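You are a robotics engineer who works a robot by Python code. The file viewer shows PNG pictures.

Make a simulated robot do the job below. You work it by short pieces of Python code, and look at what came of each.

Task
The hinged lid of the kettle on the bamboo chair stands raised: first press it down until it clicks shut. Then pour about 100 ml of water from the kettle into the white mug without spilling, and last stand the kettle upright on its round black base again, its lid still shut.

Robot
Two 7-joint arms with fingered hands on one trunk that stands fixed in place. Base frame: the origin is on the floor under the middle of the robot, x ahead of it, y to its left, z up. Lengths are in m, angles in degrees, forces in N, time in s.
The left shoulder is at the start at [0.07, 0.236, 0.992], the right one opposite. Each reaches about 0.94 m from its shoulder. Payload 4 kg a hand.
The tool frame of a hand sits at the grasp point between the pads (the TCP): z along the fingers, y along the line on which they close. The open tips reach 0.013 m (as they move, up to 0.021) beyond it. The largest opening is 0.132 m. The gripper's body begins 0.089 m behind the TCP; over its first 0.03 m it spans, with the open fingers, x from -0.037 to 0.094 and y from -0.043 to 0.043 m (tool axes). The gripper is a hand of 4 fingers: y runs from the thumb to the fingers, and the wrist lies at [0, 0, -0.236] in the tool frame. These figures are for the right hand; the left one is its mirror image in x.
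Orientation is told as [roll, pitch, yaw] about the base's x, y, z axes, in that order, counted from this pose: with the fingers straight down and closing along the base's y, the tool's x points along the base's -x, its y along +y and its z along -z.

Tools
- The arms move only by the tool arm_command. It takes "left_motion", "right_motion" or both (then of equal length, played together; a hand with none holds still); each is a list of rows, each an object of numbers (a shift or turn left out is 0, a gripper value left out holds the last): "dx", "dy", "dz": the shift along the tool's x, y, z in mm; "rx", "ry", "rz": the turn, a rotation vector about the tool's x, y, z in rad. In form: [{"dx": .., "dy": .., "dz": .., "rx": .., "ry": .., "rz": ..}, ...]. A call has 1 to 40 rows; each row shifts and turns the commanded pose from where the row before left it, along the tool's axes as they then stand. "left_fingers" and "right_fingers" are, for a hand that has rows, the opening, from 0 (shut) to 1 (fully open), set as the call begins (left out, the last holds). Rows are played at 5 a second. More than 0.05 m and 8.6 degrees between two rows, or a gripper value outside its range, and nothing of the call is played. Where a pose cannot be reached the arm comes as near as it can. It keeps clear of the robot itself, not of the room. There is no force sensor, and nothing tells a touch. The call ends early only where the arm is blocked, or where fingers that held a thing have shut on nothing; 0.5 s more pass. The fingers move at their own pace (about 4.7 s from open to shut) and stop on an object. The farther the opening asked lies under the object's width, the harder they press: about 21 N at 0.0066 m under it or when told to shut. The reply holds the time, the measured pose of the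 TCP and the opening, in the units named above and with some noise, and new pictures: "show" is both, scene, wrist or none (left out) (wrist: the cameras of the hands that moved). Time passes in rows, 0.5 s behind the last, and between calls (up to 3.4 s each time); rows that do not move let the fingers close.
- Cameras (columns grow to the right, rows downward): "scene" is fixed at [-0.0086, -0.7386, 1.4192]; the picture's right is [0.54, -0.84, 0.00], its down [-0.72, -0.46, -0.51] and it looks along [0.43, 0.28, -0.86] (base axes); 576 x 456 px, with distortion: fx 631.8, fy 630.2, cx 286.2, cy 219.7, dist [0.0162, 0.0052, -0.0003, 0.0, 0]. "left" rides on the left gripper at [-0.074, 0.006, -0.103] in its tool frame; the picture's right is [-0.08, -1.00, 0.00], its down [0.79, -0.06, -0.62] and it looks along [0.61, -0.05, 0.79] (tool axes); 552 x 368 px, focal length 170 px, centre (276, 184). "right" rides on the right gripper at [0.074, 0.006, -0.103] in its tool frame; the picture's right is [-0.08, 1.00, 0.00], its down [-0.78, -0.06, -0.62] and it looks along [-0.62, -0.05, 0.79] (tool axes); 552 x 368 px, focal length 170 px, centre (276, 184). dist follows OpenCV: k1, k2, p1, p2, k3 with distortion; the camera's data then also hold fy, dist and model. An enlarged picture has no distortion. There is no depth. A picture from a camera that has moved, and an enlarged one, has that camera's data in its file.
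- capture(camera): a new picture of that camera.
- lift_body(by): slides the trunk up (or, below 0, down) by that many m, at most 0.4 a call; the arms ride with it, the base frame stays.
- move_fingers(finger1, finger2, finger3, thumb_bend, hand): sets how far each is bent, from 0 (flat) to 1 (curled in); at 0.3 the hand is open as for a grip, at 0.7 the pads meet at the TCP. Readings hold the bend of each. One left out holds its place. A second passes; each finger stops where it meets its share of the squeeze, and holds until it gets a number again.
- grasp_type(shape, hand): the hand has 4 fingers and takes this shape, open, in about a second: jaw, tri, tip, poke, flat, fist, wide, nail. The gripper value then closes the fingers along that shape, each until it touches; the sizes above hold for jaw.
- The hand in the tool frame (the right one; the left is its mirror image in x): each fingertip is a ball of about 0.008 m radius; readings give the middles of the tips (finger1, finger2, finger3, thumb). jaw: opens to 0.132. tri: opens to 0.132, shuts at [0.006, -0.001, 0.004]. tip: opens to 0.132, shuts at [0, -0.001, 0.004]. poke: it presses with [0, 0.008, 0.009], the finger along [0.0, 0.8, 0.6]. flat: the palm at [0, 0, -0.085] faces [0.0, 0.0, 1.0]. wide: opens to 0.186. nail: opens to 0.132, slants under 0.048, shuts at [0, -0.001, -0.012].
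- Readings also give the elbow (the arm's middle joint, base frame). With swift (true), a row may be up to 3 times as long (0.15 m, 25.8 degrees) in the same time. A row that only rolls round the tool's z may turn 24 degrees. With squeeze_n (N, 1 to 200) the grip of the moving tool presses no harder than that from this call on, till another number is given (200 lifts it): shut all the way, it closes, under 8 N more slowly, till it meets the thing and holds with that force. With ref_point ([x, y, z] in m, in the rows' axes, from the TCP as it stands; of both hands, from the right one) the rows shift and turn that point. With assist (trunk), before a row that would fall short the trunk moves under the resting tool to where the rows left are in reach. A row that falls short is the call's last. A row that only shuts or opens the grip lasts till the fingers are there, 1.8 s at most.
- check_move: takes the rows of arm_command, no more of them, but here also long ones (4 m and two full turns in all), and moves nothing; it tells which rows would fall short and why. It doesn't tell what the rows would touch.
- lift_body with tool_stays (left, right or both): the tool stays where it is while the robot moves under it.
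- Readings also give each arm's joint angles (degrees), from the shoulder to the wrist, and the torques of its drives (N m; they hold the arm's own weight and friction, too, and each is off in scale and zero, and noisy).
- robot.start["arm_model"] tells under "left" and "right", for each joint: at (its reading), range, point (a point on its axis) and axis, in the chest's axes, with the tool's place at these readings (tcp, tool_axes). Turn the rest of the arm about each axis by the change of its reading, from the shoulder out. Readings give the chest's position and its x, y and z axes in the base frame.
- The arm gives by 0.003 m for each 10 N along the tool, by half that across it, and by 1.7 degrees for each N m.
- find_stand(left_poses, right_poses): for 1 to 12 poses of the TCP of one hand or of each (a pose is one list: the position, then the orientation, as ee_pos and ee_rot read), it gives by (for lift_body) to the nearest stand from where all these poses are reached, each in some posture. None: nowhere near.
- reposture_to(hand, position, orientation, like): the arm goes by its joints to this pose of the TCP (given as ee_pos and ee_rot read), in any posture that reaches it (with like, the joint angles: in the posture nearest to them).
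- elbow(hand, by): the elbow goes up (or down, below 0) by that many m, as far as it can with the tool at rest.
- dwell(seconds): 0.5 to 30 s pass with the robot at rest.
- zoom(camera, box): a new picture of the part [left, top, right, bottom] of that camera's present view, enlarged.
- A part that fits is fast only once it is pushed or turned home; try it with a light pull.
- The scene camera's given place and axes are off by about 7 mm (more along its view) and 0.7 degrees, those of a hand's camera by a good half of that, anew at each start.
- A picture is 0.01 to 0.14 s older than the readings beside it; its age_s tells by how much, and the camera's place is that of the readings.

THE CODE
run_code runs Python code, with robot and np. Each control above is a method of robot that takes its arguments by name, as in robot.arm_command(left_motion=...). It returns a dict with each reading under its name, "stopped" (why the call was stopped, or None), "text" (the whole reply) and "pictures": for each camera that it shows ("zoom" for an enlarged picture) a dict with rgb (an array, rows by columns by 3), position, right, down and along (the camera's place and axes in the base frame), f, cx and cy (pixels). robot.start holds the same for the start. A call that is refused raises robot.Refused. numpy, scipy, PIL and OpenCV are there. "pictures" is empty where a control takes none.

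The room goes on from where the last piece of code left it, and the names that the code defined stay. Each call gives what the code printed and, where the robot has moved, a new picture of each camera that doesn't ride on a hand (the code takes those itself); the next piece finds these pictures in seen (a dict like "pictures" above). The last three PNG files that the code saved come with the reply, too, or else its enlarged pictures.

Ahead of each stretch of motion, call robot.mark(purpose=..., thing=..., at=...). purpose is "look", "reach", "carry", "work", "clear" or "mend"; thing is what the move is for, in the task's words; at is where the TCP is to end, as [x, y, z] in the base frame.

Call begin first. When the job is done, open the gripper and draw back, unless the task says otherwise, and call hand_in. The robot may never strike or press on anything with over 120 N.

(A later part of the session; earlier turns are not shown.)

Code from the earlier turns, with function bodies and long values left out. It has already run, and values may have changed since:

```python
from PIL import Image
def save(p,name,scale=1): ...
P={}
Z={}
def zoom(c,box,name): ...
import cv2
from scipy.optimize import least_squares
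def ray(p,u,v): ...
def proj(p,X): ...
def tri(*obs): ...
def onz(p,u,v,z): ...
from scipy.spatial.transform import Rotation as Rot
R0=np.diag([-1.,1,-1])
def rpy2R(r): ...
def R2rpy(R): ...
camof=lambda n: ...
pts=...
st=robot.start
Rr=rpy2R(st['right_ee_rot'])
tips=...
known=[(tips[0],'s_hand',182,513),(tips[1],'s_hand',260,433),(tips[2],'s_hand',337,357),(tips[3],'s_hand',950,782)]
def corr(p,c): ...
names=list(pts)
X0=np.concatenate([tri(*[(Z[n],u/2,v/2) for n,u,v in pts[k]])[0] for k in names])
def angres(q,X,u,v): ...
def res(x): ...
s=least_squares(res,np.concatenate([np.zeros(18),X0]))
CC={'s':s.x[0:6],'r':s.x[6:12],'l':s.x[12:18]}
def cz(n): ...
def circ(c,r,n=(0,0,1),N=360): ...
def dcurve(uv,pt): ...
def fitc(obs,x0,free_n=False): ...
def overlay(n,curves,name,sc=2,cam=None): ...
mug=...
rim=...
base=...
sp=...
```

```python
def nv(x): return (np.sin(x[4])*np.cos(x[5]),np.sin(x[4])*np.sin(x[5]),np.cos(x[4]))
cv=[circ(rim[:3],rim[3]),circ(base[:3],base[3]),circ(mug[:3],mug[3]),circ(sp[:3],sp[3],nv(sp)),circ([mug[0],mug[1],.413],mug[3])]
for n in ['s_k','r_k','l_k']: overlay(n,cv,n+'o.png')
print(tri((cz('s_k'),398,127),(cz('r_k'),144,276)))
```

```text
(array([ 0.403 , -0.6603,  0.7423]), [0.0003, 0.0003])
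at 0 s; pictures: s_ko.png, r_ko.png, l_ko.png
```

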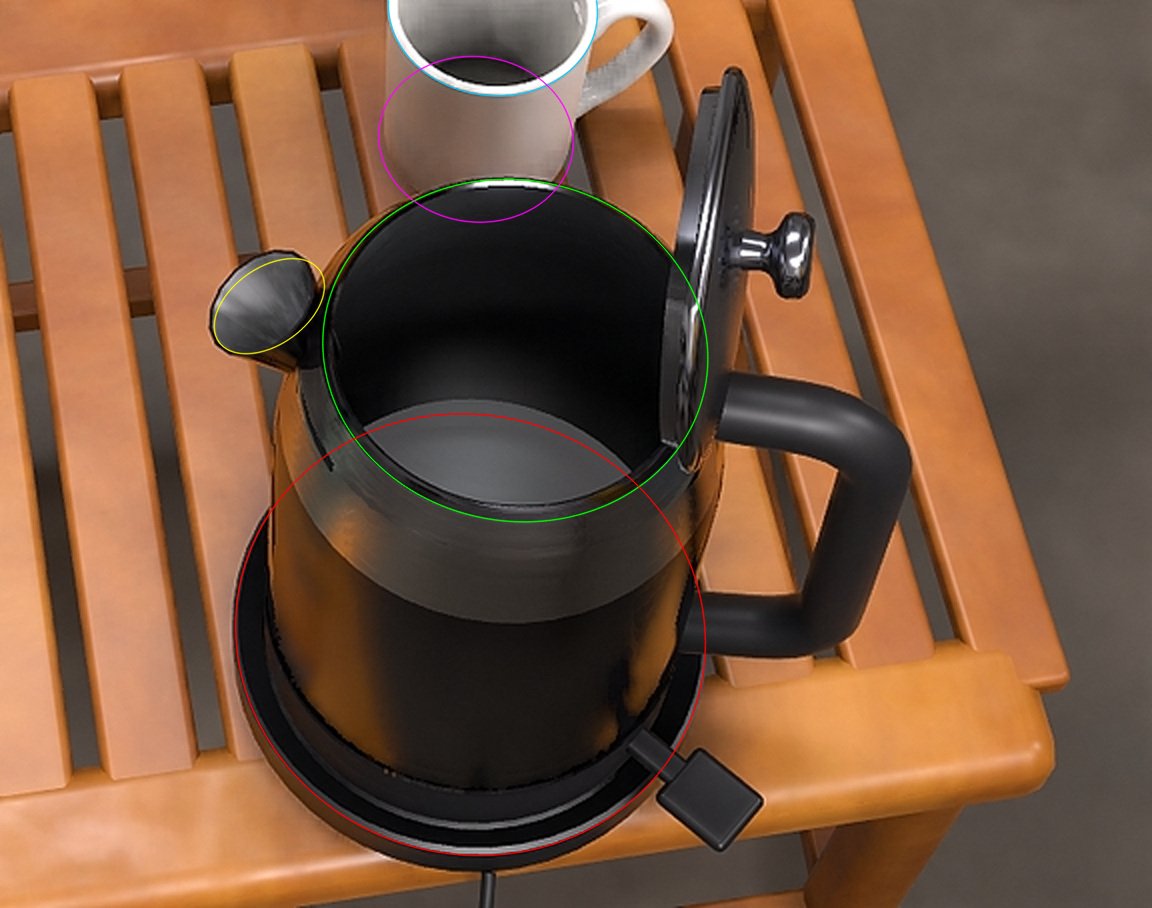

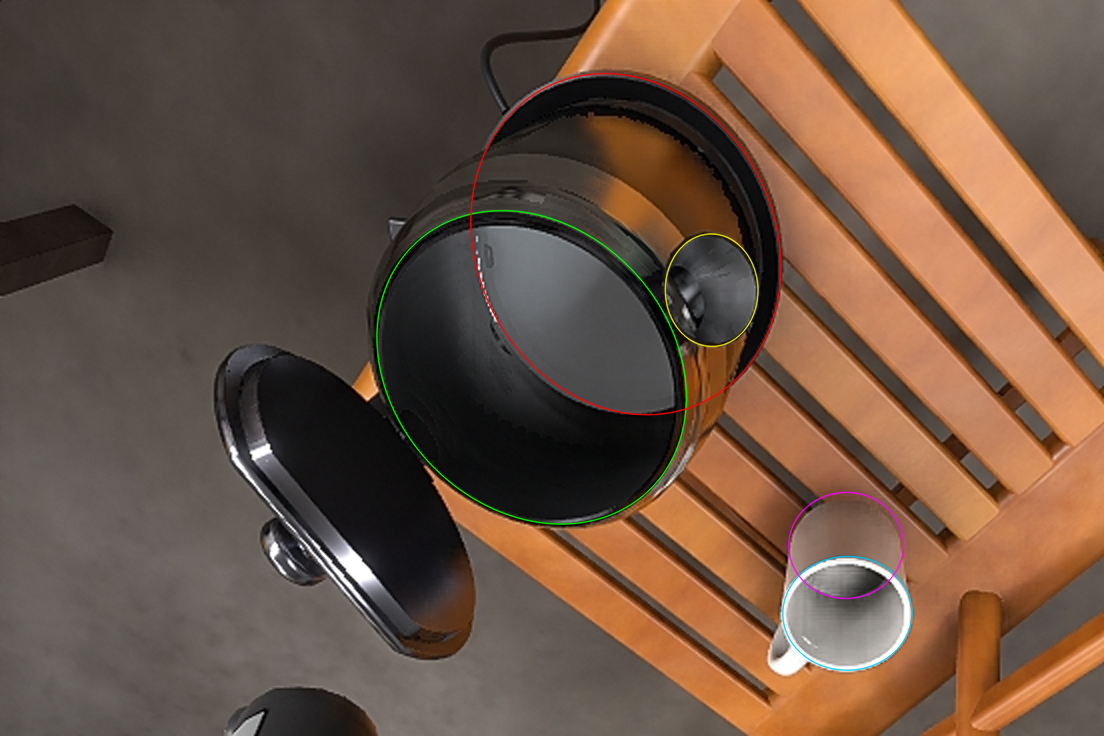

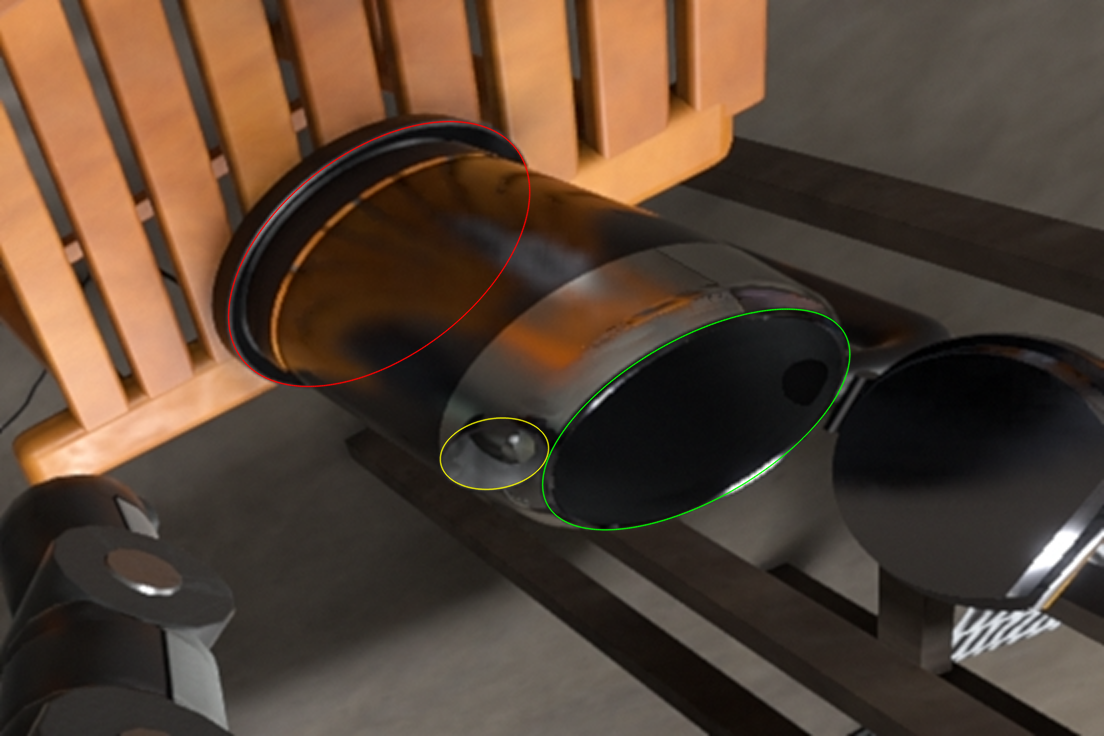

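```python
K0=np.array([0.380,-0.5935,0.]);az=np.radians(109);es=np.array([np.cos(az),np.sin(az),0]);ez=np.array([0,0,1.]);el=np.cross(ez,es)
def onplane(n,u,v,off=0):
    o,d=ray(cz(n),u,v);t=(off-(o-K0)@el)/(d@el);X=o+t*d;return np.array([(X-K0)@es,X[2]]).round(4)
def KP(s,z,l=0): return K0+es*s+el*l+ez*z
for nm,(u,v) in dict(top0=(490,140),top1=(600,152),top2=(690,183),corner=(730,235),mid=(697,350),low=(665,460),bot1=(600,492),bot0=(430,487),midL=(640,340),midR=(755,360)).items():
    print(nm,onplane('s_h',u/2,v/2))
print('lip',onplane('s_k',105,152),onplane('l_k',222,235),onplane('r_k',376,133))
print('spout inner',onplane('s_k',158,155),onplane('r_k',334,155))
print('knobtop',onplane('s_l',730/2,468/2),'knob base',onplane('s_l',570/2,452/2))
lid=fitc([('s_l',2,[(572,90),(487,897)]),('r_k',2,[(215,400),(255,345),(430,659),(300,535),(365,612),(232,460)]),('l_k',2,[(1000,335),(1045,608),(900,358)])],[.39,-.63,.73,.058,1.3,-1.24],True)
print((lid[:3]-K0)@es,(lid[:3]-K0)@el,np.degrees(lid[4:]))
lid2=fitc([('s_l',2,[(512,135),(430,830),(462,430),(440,560)]),('r_k',2,[(476,600),(250,420),(275,353),(425,470)]),('l_k',2,[(833,460),(880,565),(990,352)])],[.39,-.62,.72,.052,1.3,-1.24],True)
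print((lid2[:3]-K0)@es,(lid2[:3]-K0)@el,np.degrees(lid2[4:]))
print('hinge',tri((cz('r_k'),198,214),(cz('l_k'),424,202)), onplane('r_k',198,214))
for n in ['s_l','r_k','l_k']: overlay(n,[circ(lid[:3],lid[3],nv(lid)),circ(lid2[:3],lid2[3],nv(lid2))],n+'o.png')
```

```text
top0 [-0.0652  0.6454]
top1 [-0.0853  0.6499]
top2 [-0.1031  0.6452]
corner [-0.114   0.6277]
mid [-0.1173  0.5751]
low [-0.1207  0.5193]
bot1 [-0.1107  0.4956]
bot0 [-0.076   0.4783]
midL [-0.1059  0.574 ]
midR [-0.1287  0.5762]
lip [0.0957 0.64  ] [0.1011 0.6503] [0.0926 0.635 ]
spout inner [0.0622 0.6508] [0.0573 0.6412]
knobtop [-0.0747  0.7418] knob base [-0.0533  0.7373]
[ 0.3982 -0.6408  0.7198  0.0581  1.3979 -1.1717] [ 1.7  2.4  2.1  0.1  8.2 10.   1.4  6.6  4.8  4.1  1.7]
-0.05063174330397862 -0.0018056616871428006 [ 80.09310471 -67.1354803 ]
[ 0.3959 -0.6344  0.7229  0.0523  1.456  -1.2349] [2.8 0.1 1.7 2.3 1.2 2.3 2.7 3.  4.5 0.8 0.2]
-0.04386014533697224 -0.0017077555813211354 [ 83.42058492 -70.75219335]
hinge (array([ 0.3958, -0.6548,  0.6536]), [0.0026, 0.0026]) [-0.0877  0.605 ]
at 0 s; pictures: s_lo.png, r_ko.png, l_ko.png
```

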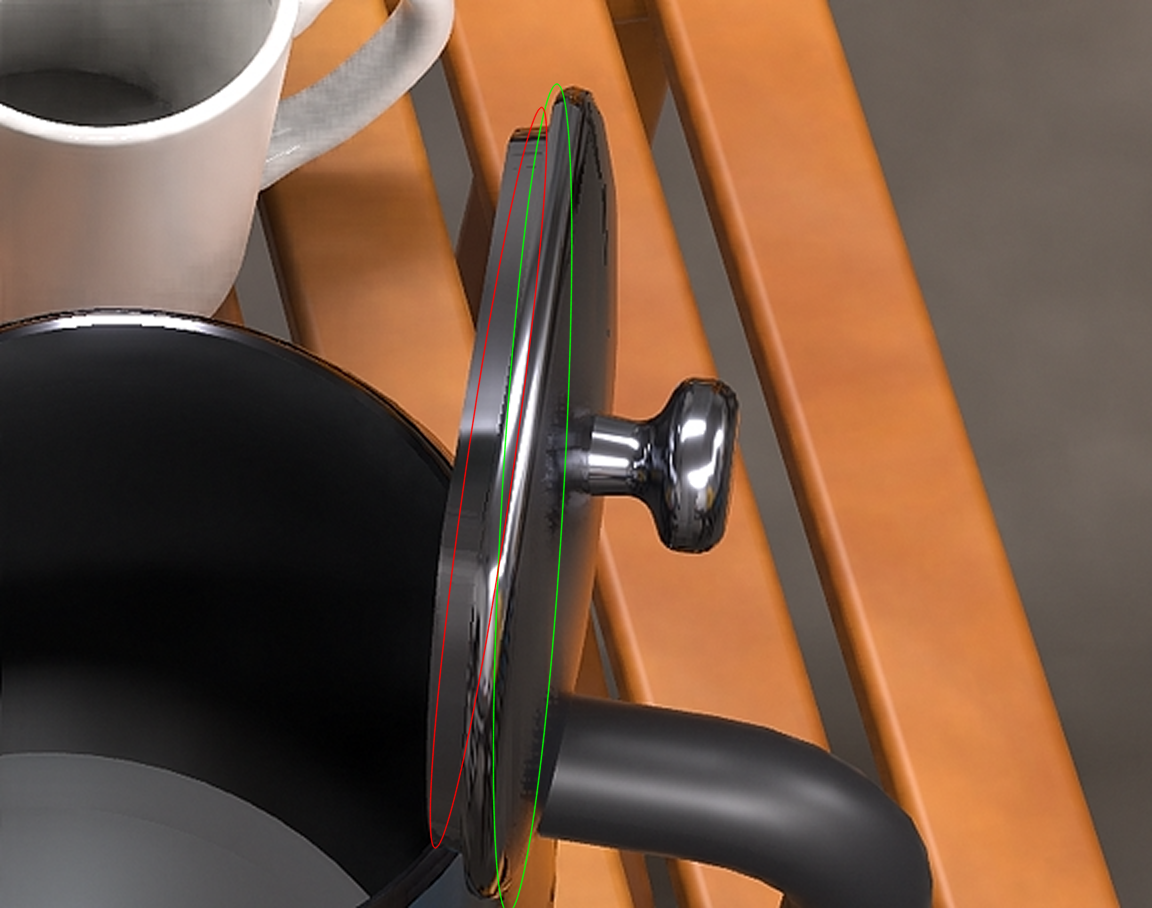

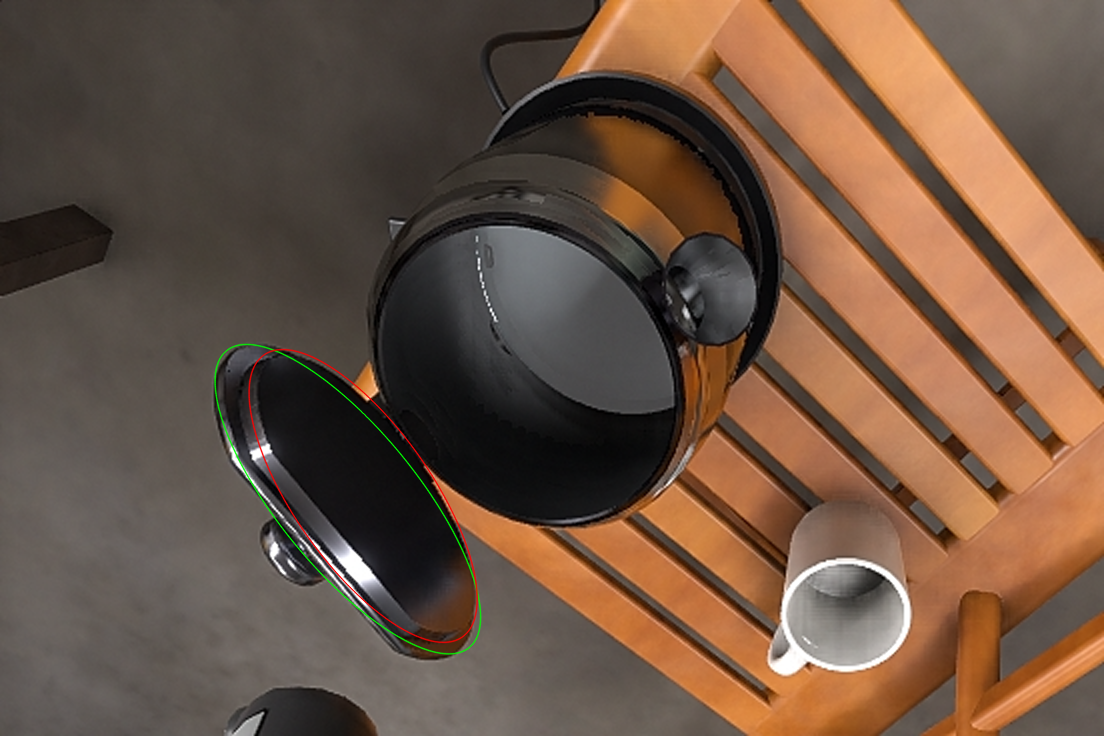

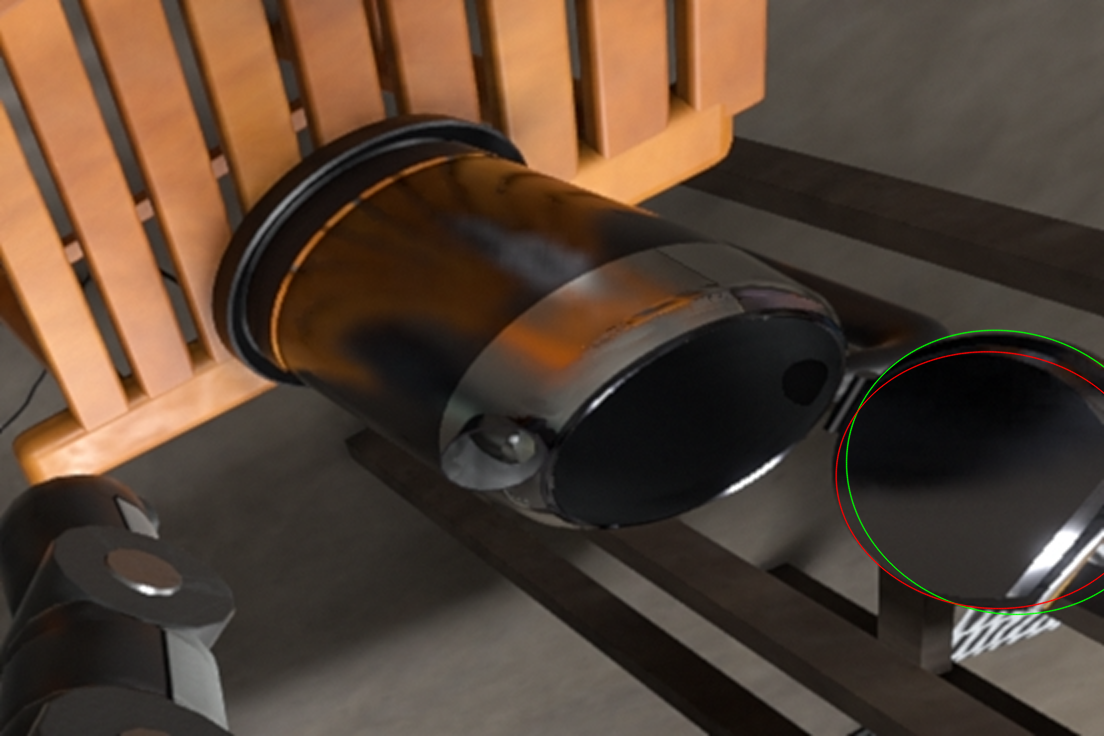

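```python
def fitax(obs,x0):
    def f(x):
        C=circ([K0[0],K0[1],x[0]],x[1]);r=[]
        for nm,sc,L in obs:
            uv=proj(cz(nm),C);r+=[dcurve(uv,np.array(p)/sc)/Z[nm]['f']*1000 for p in L]
        return r
    s=least_squares(f,x0,x_scale=0.01);print(s.x.round(4),np.round(s.fun,1));return s.x
wat=fitax([('s_k',2,[(470,399),(368,427),(630,474),(560,418)]),('r_k',2,[(645,414),(510,355),(570,397),(477,260)])],[.52,.07])
sh=fitax([('s_k',2,[(510,623),(295,505),(670,550),(390,596)]),('l_k',2,[(442,420),(690,243),(560,295)]),('r_k',2,[(520,154),(600,177)])],[.6,.07])
bt=fitax([('s_k',2,[(470,790),(300,700),(390,775),(600,752)]),('l_k',2,[(274,335),(450,155),(340,220)]),('r_k',2,[(600,113),(700,155),(745,225)])],[.46,.075])
print('inner spot',tri((cz('l_k'),402.5,191),(cz('r_k'),208,214)))
zoom('right',[140,160,260,320],'r_th');zoom('right',[320,120,450,320],'r_fi');zoom('right',[180,60,280,140],'r_in')
for n in ['r_th','r_fi','r_in']: save(Z[n],n+'.png',2)
```

```text
[0.4767 0.072 ] [1.3 1.9 1.9 1.  0.9 5.4 1.9 0.4]
[0.6046 0.069 ] [0.3 4.1 2.7 1.9 3.4 2.7 3.9 2.1 5.6]
[0.4629 0.073 ] [0.5 1.8 2.  0.1 1.9 4.4 4.3 2.  1.1 1. ]
inner spot (array([ 0.3996, -0.6531,  0.6365]), [0.0002, 0.0002])
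r_th (368, 552, 3) {'position': array([ 0.2767, -0.4713,  1.0329]), 'right': array([0.0778, 0.997 , 0.0017]), 'down': array([ 0.7851, -0.0622,  0.6162]), 'along': array([ 0.6144, -0.0466, -0.7876]), 'f': 390.8, 'cx': 450.8, 'cy': 55.2, 'age_s': 0.033}
r_fi (368, 552, 3) {'position': array([ 0.2767, -0.4713,  1.0329]), 'right': array([0.0778, 0.997 , 0.0017]), 'down': array([ 0.7851, -0.0622,  0.6162]), 'along': array([ 0.6144, -0.0466, -0.7876]), 'f': 312.6, 'cx': 75.4, 'cy': 117.8, 'age_s': 0.033}
r_in (368, 552, 3) {'position': array([ 0.2767, -0.4713,  1.0329]), 'right': array([0.0778, 0.997 , 0.0017]), 'down': array([ 0.7851, -0.0622,  0.6162]), 'along': array([ 0.6144, -0.0466, -0.7876]), 'f': 781.6, 'cx': 487.6, 'cy': 570.4, 'age_s': 0.033}
at 0 s; pictures: r_th.png, r_fi.png, r_in.png
```

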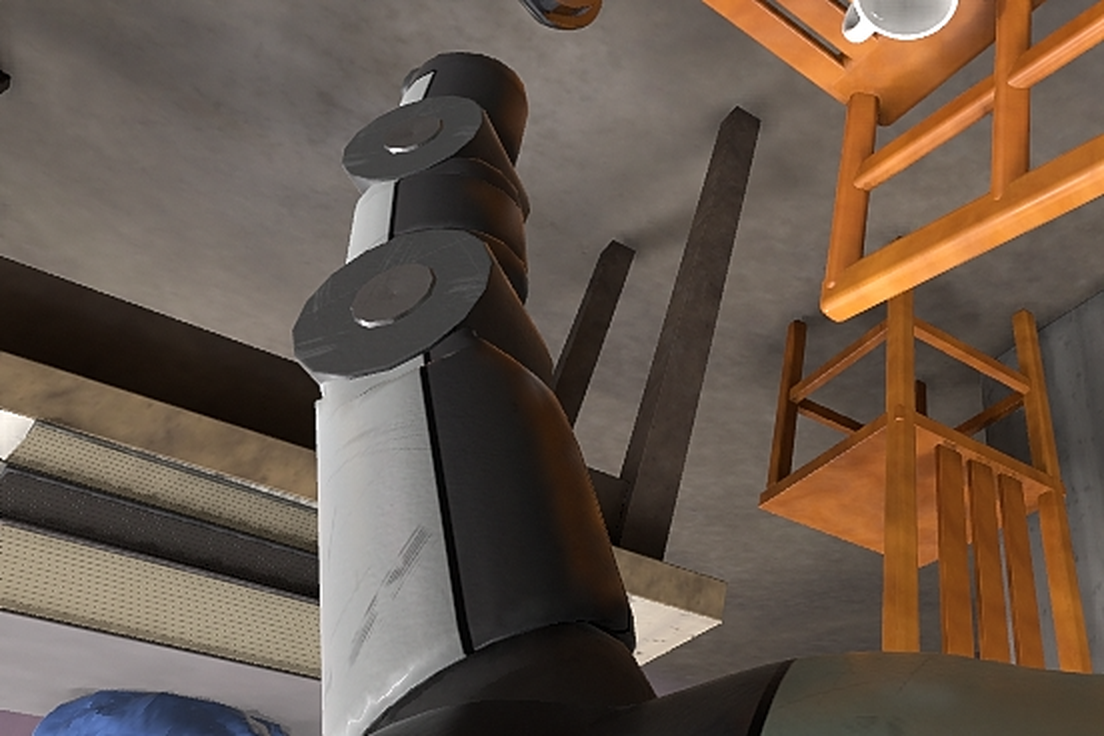

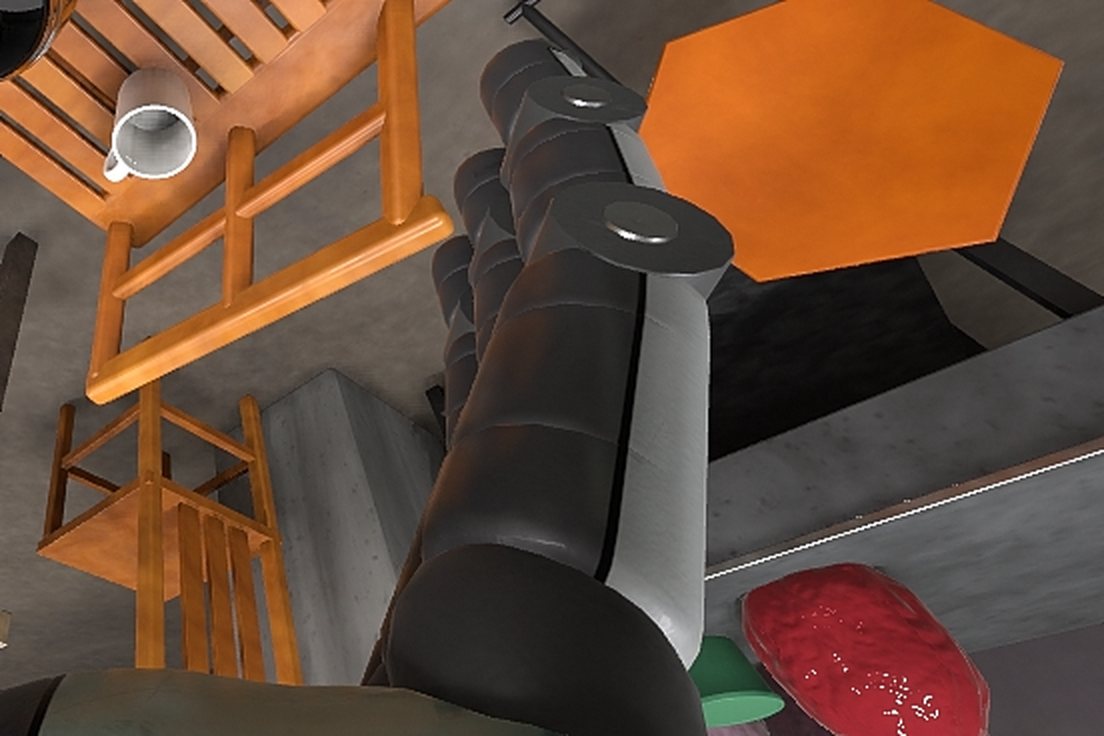

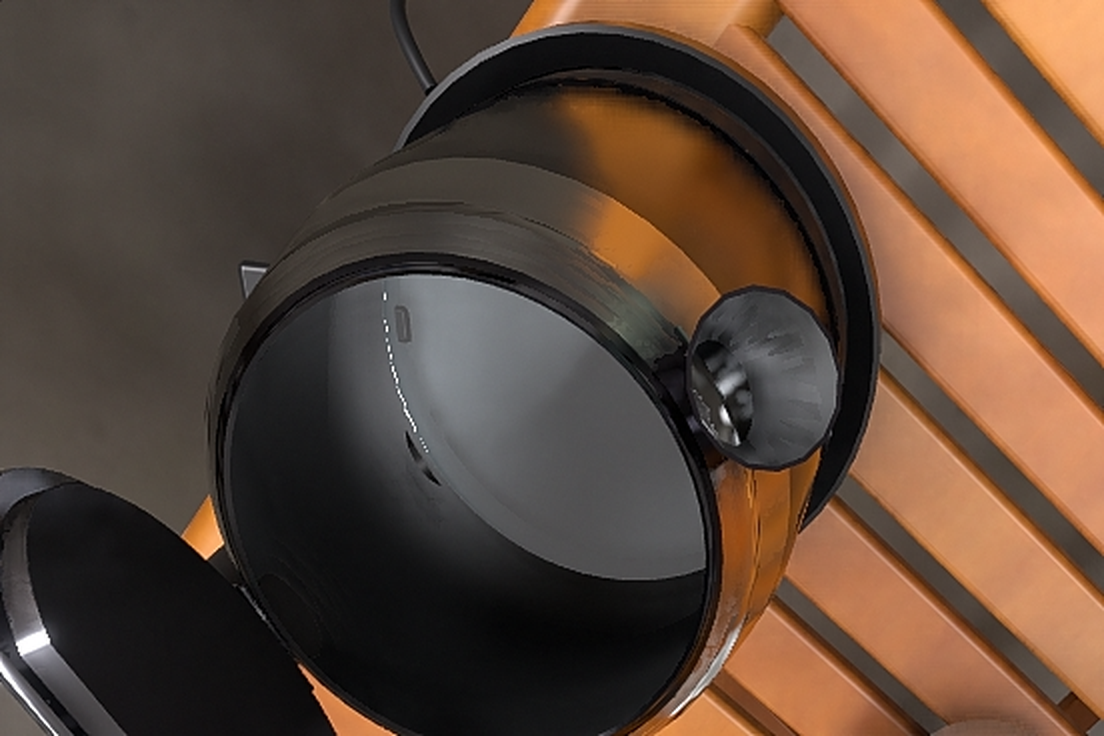

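```python
AM=st['arm_model']['right']
at=np.array(AM['at']);JP=np.array(AM['point']);JA=np.array(AM['axis']);JA/=np.linalg.norm(JA,axis=1)[:,None];JR=np.array(AM['range'])
T0R=np.array(AM['tool_axes']).T;T0p=np.array(AM['tcp'])
def fk(q,cz_=0.9924,allp=False):
    R=np.eye(3);t=np.array([0.0014,-0.0015,cz_]);ps=[];ax=[]
    for i in range(7):
        ps.append(R@JP[i]+t);ax.append(R@JA[i])
        Ri=Rot.from_rotvec(JA[i]*np.radians(q[i]-at[i])).as_matrix()
        t=t+R@(JP[i]-Ri@JP[i]);R=R@Ri
    return (R@T0p+t,R@T0R,np.array(ps),np.array(ax)) if allp else (R@T0p+t,R@T0R)
def ik(p,R,q0,h,w=0.0002):
    def f(q):
        pp,RR=fk(q,h);return np.r_[(pp-p)*10,Rot.from_matrix(RR.T@R).as_rotvec()*3,(q-q0)*w]
    s=least_squares(f,np.clip(q0,JR[:,0]+1.1,JR[:,1]-1.1),bounds=(JR[:,0]+1,JR[:,1]-1),x_scale=30)
    return s.x,np.linalg.norm(s.fun[:6])
# finger joints in tool frame
def tool_on_x(n,u,v,x):
    o,d=ray(cz(n),u/2,v/2);o=Rr.T@(o-st['right_ee_pos']);d=Rr.T@d;return (o+d*(x-o[0])/d[0]).round(4)
print('f PIP',tool_on_x('r_fi',640,222,.034),'DIP',tool_on_x('r_fi',586,96,.033),'tip',tool_on_x('r_fi',530,80,.023))
print('t PIP',tool_on_x('r_th',393,296,.012),'DIP',tool_on_x('r_th',412,134,.011),'tip',tool_on_x('r_th',470,95,0))
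for a,b in [((393,296),(830,568)),((412,134),(903,722))]:
    X,e=tri((cz('r_th'),a[0]/2,a[1]/2),(cz('s_hand'),b[0]/2,b[1]/2));print(Rr.T@(X-st['right_ee_pos']),e)
print('rail L',tri((cz('S'),226,72),(cz('R'),353,179),(cz('L'),381,24)))
print('rail R',tri((cz('S'),448,72),(cz('R'),262,225)))
print('mid post base',tri((cz('S'),301,166),(cz('R'),300,158)))
print('table leg',onz(cz('S'),520,210,0),onz(cz('R'),241,185,0),onz(cz('R'),214,214,0))
print('dark legs',onz(cz('R'),145,92,0),onz(cz('R'),165,35,0),onz(cz('R'),105,63,0))
for z in [.72,.76]: print('table edge',onz(cz('R'),0,220,z),onz(cz('R'),140,260,z),onz(cz('R'),237,294,z))
print('switch',tri((cz('s_h'),480/2,850/2),(cz('r_in'),240/2,263/2)),onz(cz('s_h'),465/2,770/2,.462))
im=np.asarray(Z['s_k']['rgb']).astype(float)[180:270,170:330].mean(2);im=cv2.GaussianBlur(im,(0,0),.8);im=np.clip((im-cv2.GaussianBlur(im,(0,0),5))*25+128,0,255)
Image.fromarray(cv2.resize(im,None,fx=6,fy=6).astype('uint8')).save('w.png')
```

```text
f PIP [ 0.034   0.0524 -0.0539] DIP [ 0.033   0.0633 -0.024 ] tip [0.023  0.0708 0.0023]
t PIP [ 0.012  -0.0565 -0.0505] DIP [ 0.011  -0.0701 -0.0201] tip [ 0.     -0.0772  0.0043]
[ 0.0114862  -0.0575     -0.04938003] [0.0005, 0.0005]
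[ 0.01013227 -0.0714     -0.01848234] [0.0003, 0.0003]
rail L (array([ 0.6167, -0.2408,  0.5996]), [0.0038, 0.0041, 0.0006])
rail R (array([ 0.8332, -0.5652,  0.593 ]), [0.0031, 0.0031])
mid post base (array([ 0.6219, -0.395 ,  0.432 ]), [0.0002, 0.0002])
table leg [ 1.0840235  -0.80846771  0.        ] [ 1.0726737  -0.79753033  0.        ] [ 1.38118037 -1.10582577  0.        ]
dark legs [ 0.39616399 -1.18595687  0.        ] [ 0.1792777  -0.96702859  0.        ] [ 0.25786322 -1.31277866  0.        ]
table edge [ 0.58865369 -1.26744709  0.72      ] [ 0.83103773 -1.00230936  0.72      ] [ 1.1735482  -0.72230275  0.72      ]
table edge [ 0.54896536 -1.16634428  0.76      ] [ 0.76068709 -0.93474729  0.76      ] [ 1.05986894 -0.69016236  0.76      ]
switch (array([ 0.3458, -0.7121,  0.4568]), [0.0002, 0.0002]) [ 0.35808311 -0.70128373  0.462     ]
at 0 s; pictures: w.png
```

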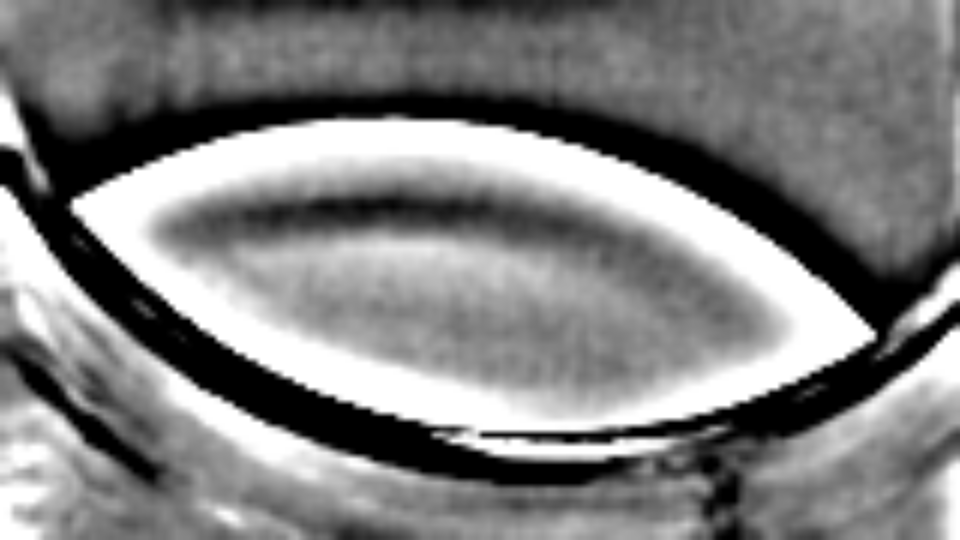

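```python
zoom('left',[372,90,552,368],'l_t');zoom('right',[0,0,240,180],'r_t')
legs=[np.array([[x,y,z] for z in np.linspace(0,.75,16)]) for x,y in [(0.179,-0.967),(0.396,-1.186),(0.258,-1.313)]]
overlay('l_t',legs,'l_t.png',3);overlay('r_t',legs,'r_t.png',2)
for z in [0,.45,.75]: print(onz(cz('S'),576,456,z),onz(cz('S'),288,456,z))
```

```text
l_t (368, 552, 3) {'position': array([ 0.5572, -0.0373,  1.0597]), 'right': array([ 0.0777, -0.997 , -0.0014]), 'down': array([-0.7842, -0.0619,  0.6175]), 'along': array([-0.6156, -0.0468, -0.7866]), 'f': 224.9, 'cx': 186.6, 'cy': 124.4, 'age_s': 0.034}
r_t (368, 552, 3) {'position': array([ 0.2767, -0.4713,  1.0329]), 'right': array([0.0778, 0.997 , 0.0017]), 'down': array([ 0.7851, -0.0622,  0.6162]), 'along': array([ 0.6144, -0.0466, -0.7876]), 'f': 347.4, 'cx': 564.3, 'cy': 376.2, 'age_s': 0.033}
[ 0.55993579 -1.14059893  0.        ] [ 0.22805463 -0.62026867  0.        ]
[ 0.38331774 -1.01400655  0.45      ] [ 0.15636397 -0.65818367  0.45      ]
[ 0.26557237 -0.92961164  0.75      ] [ 0.1085702  -0.68346034  0.75      ]
at 0 s; pictures: l_t.png, r_t.png
```

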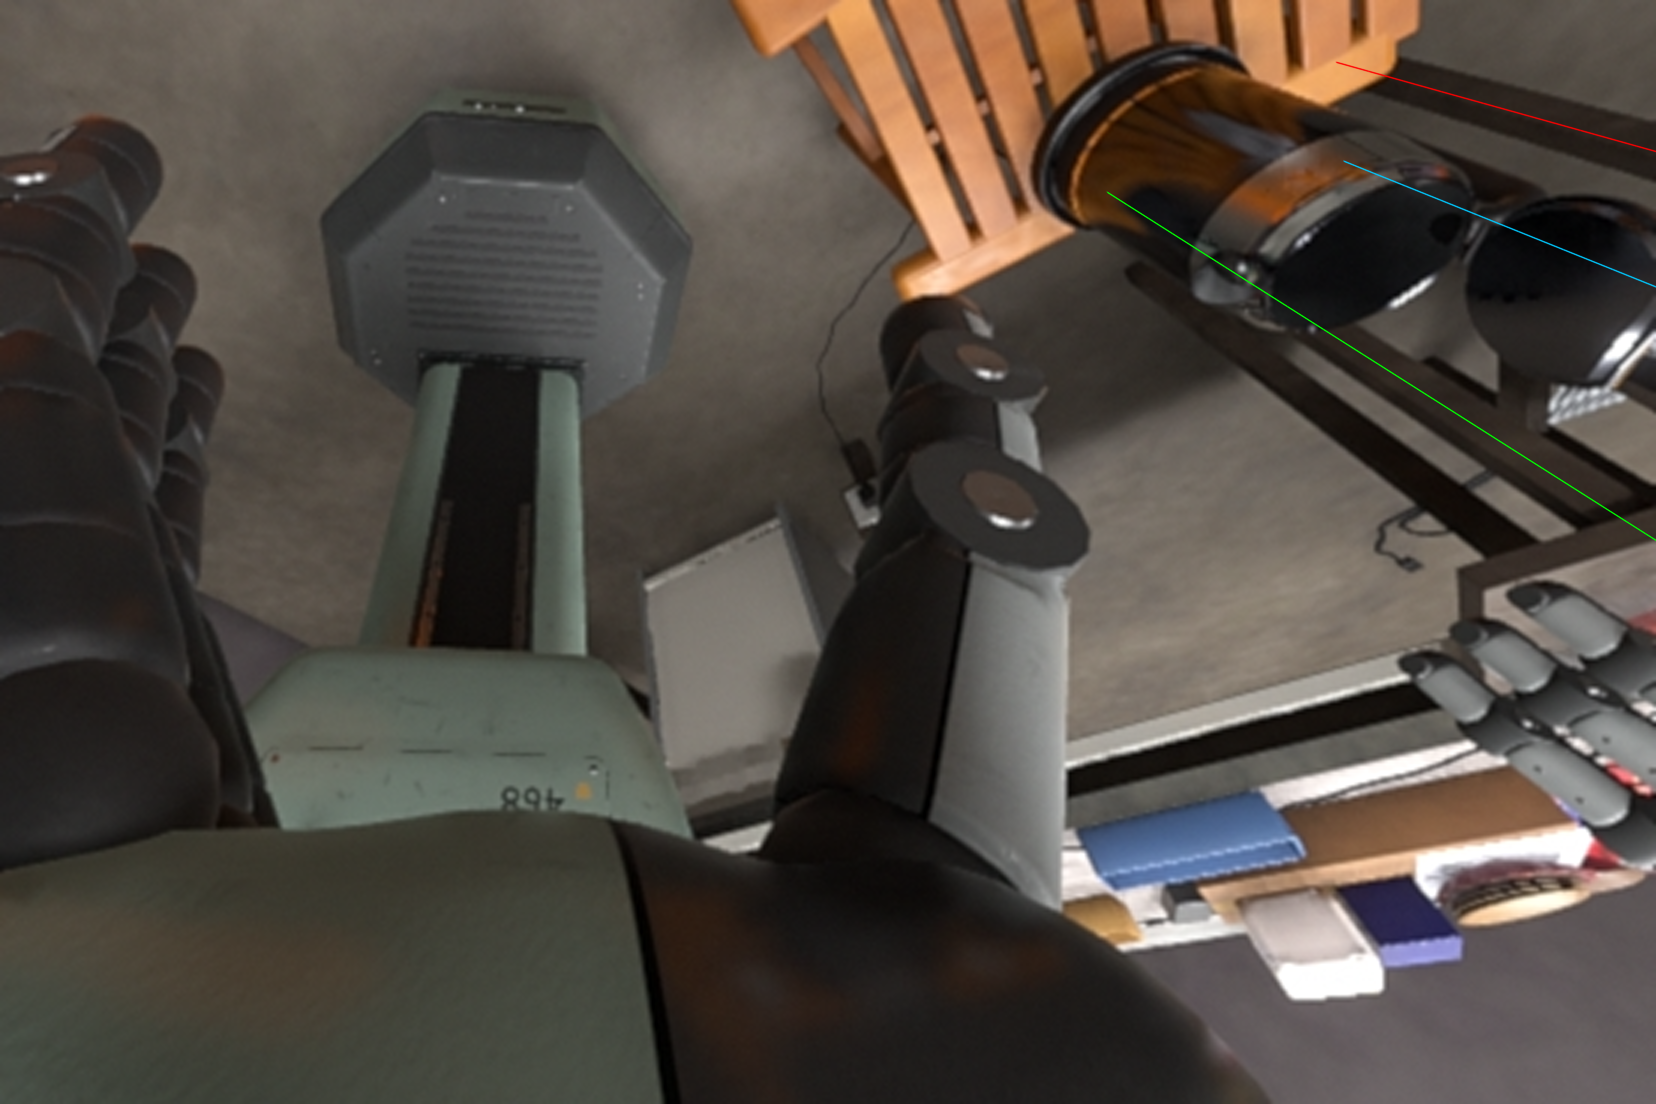

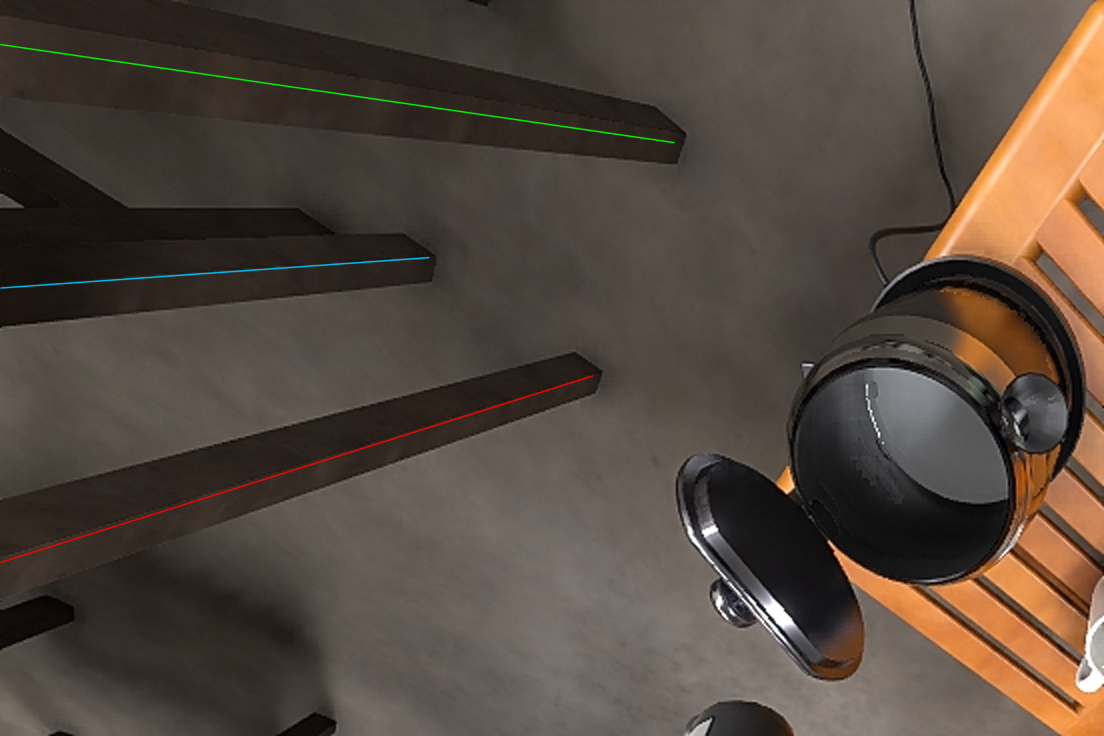

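```python
from scipy.optimize import linprog
for z in [.6,.65,.7,.75]: print(z,onz(cz('l_t'),1458/3,570/3,z).round(3),onz(cz('l_t'),1655/3,505/3,z).round(3))
# water voxels in kettle frame (s,l,z)
def rin(z): return np.interp(z,[.447,.48,.60,.63,.645,.655],[.072,.072,.067,.064,.059,.054])
g=np.mgrid[-.074:.0741:.002,-.074:.0741:.002,.448:.655:.002].reshape(3,-1).T
g=g+np.random.default_rng(0).uniform(-.001,.001,g.shape)
VX=g[np.hypot(g[:,0],g[:,1])<rin(g[:,2])];dv=0.008
def hgt(X,th): th=np.radians(th);return -X[...,0]*np.sin(th)+X[...,2]*np.cos(th)
LIP=np.array([.096,0,.640])
for th in range(50,92,3): print(th,[round((hgt(VX,th)<hgt(np.array(L),th)).sum()*dv) for L in (LIP,[.078,0,.648],[.066,0,.61],[.055,0,.655])])
def com(th,mk=.7,V=450):
    h=hgt(VX,th);w=VX[np.argsort(h)[:int(V/dv)]].mean(0);return (mk*np.array([-.008,0,.54])+V/1000*w)/(mk+V/1000)
COM={th:com(th) for th in [0,30,60,75,85]};print(COM)
def cap(phi,zt,th,mu,Af=7,At=21):
    ph=np.radians(phi);c=COM[th];t=np.radians(th);gd=np.array([np.sin(t),-np.cos(t)])
    y=np.array([-np.cos(ph),-np.sin(ph)])
    C=[(np.array([-.106,zt]),np.array([-1,0]),y,At)]+[(np.array([-.128,zt-.038*np.tan(ph)+x/np.cos(ph)]),np.array([1,0]),-y,Af) for x in (.023,0,-.023)]
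    Ae=np.zeros((3,9));Au=[];bu=[]
    for i,(p,n,cd,A) in enumerate(C):
        r=p-c[[0,2]]
        for j,d in enumerate([n,np.array([0,1])]): Ae[:2,2*i+j]=d;Ae[2,2*i+j]=r[0]*d[1]-r[1]*d[0]
        for sg in(1,-1): a=np.zeros(9);a[2*i]=-mu;a[2*i+1]=sg;Au.append(a);bu.append(0)
        a=np.zeros(9);a[2*i]=n@cd;a[2*i+1]=cd[1];Au.append(a);bu.append(A)
    Ae[:2,8]=gd*9.81
    s=linprog([0]*8+[-1],Au,bu,Ae,np.zeros(3),[(0,60),(None,None)]*4+[(0,10)]);return round(s.x[8],2)
for mu in(.6,1.):
  for phi in (0,20,30,40):
    for zt in (.57,.595): print(mu,phi,zt,[cap(phi,zt,th,mu) for th in COM])
```

```text
0.6 [-0.    -1.084  0.6  ] [ 0.117 -1.186  0.6  ]
0.65 [ 0.06 -0.97  0.65] [ 0.165 -1.061  0.65 ]
0.7 [ 0.121 -0.857  0.7  ] [ 0.213 -0.937  0.7  ]
0.75 [ 0.181 -0.743  0.75 ] [ 0.26  -0.812  0.75 ]
50 [1232, 1675, 1319, 2163]
53 [1045, 1510, 1184, 2049]
56 [867, 1327, 1050, 1916]
59 [701, 1142, 921, 1758]
62 [549, 963, 798, 1581]
65 [414, 794, 682, 1401]
68 [294, 636, 573, 1222]
71 [193, 491, 472, 1047]
74 [110, 359, 378, 881]
77 [49, 243, 292, 721]
80 [11, 144, 213, 571]
83 [0, 66, 143, 431]
86 [0, 14, 82, 303]
89 [0, 0, 34, 190]
{0: array([-4.87869997e-03,  5.48556855e-06,  5.09013547e-01]), 30: array([ 4.97761874e-03, -4.14095278e-06,  5.11705538e-01]), 60: array([ 1.10231639e-02, -5.70960715e-06,  5.17797224e-01]), 75: array([1.36599920e-02, 4.13251303e-06, 5.24468831e-01]), 85: array([ 1.52265286e-02, -1.19353573e-05,  5.33738034e-01])}
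0.6 0 0.57 [np.float64(0.29), np.float64(0.44), np.float64(1.74), np.float64(1.62), np.float64(1.15)]
0.6 0 0.595 [np.float64(0.29), np.float64(0.53), np.float64(1.95), np.float64(0.9), np.float64(0.7)]
0.6 20 0.57 [np.float64(0.63), np.float64(0.98), np.float64(2.57), np.float64(1.14), np.float64(0.58)]
0.6 20 0.595 [np.float64(0.63), np.float64(1.14), np.float64(1.78), np.float64(0.4), np.float64(0.29)]
0.6 30 0.57 [np.float64(0.97), np.float64(1.55), np.float64(3.44), np.float64(0.84), np.float64(0.43)]
0.6 30 0.595 [np.float64(0.97), np.float64(1.78), np.float64(1.31), np.float64(0.29), np.float64(0.22)]
0.6 40 0.57 [np.float64(1.46), np.float64(2.38), np.float64(5.23), np.float64(0.54), np.float64(0.27)]
0.6 40 0.595 [np.float64(1.46), np.float64(2.64), np.float64(0.84), np.float64(0.19), np.float64(0.14)]
1.0 0 0.57 [np.float64(0.39), np.float64(0.64), np.float64(1.84), np.float64(1.71), np.float64(1.34)]
1.0 0 0.595 [np.float64(0.39), np.float64(0.76), np.float64(2.04), np.float64(1.09), np.float64(0.88)]
1.0 20 0.57 [np.float64(0.99), np.float64(1.59), np.float64(2.76), np.float64(1.5), np.float64(0.87)]
1.0 20 0.595 [np.float64(0.99), np.float64(1.87), np.float64(2.19), np.float64(0.61), np.float64(0.45)]
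1.0 30 0.57 [np.float64(1.61), np.float64(3.04), np.float64(3.76), np.float64(1.07), np.float64(0.55)]
1.0 30 0.595 [np.float64(1.61), np.float64(3.49), np.float64(1.67), np.float64(0.38), np.float64(0.28)]
1.0 40 0.57 [np.float64(2.52), np.float64(4.23), np.float64(5.92), np.float64(0.78), np.float64(0.4)]
1.0 40 0.595 [np.float64(2.52), np.float64(4.71), np.float64(1.22), np.float64(0.27), np.float64(0.2)]
at 0 s; pictures: none, as the robot has not moved
```

```python
zoom('left',[412,145,552,265],'l_t2');zoom('right',[0,0,135,90],'r_t2');zoom('left',[485,190,552,270],'l_t3')
def saveg(n,sc=2,gam=.55):
    im=(np.asarray(Z[n]['rgb'])/255.)**gam*255;Image.fromarray(cv2.resize(im.astype('uint8'),None,fx=sc,fy=sc,interpolation=cv2.INTER_CUBIC)).save(n+'.png')
for n in ['l_t2','r_t2','l_t3']: saveg(n)
print(onz(cz('l_t'),1135/3,272/3,0),onz(cz('r_t'),488/2,5/2,0),onz(cz('r_t'),685/2,133/2,0),onz(cz('r_t'),655/2,106/2,0),onz(cz('r_t'),678/2,164/2,0),onz(cz('r_t'),300/2,208/2,0))
```

```text
l_t2 (368, 552, 3) {'position': array([ 0.5572, -0.0373,  1.0597]), 'right': array([ 0.0777, -0.997 , -0.0014]), 'down': array([-0.7842, -0.0619,  0.6175]), 'along': array([-0.6156, -0.0468, -0.7866]), 'f': 521.1, 'cx': -294.4, 'cy': 119.6, 'age_s': 0.034}
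r_t2 (368, 552, 3) {'position': array([ 0.2767, -0.4713,  1.0329]), 'right': array([0.0778, 0.997 , 0.0017]), 'down': array([ 0.7851, -0.0622,  0.6162]), 'along': array([ 0.6144, -0.0466, -0.7876]), 'f': 694.8, 'cx': 1128.5, 'cy': 752.4, 'age_s': 0.033}
l_t3 (368, 552, 3) {'position': array([ 0.5572, -0.0373,  1.0597]), 'right': array([ 0.0777, -0.997 , -0.0014]), 'down': array([-0.7842, -0.0619,  0.6175]), 'along': array([-0.6156, -0.0468, -0.7866]), 'f': 781.6, 'cx': -717.6, 'cy': -27.6, 'age_s': 0.034}
[ 0.04012919 -1.10162263  0.        ] [ 0.06177241 -1.10672024  0.        ] [ 0.17198466 -0.95155957  0.        ] [ 0.14814502 -0.97388711  0.        ] [ 0.19688035 -0.97179868  0.        ] [ 0.20149732 -1.43032281  0.        ]
at 0 s; pictures: l_t2.png, r_t2.png, l_t3.png
```

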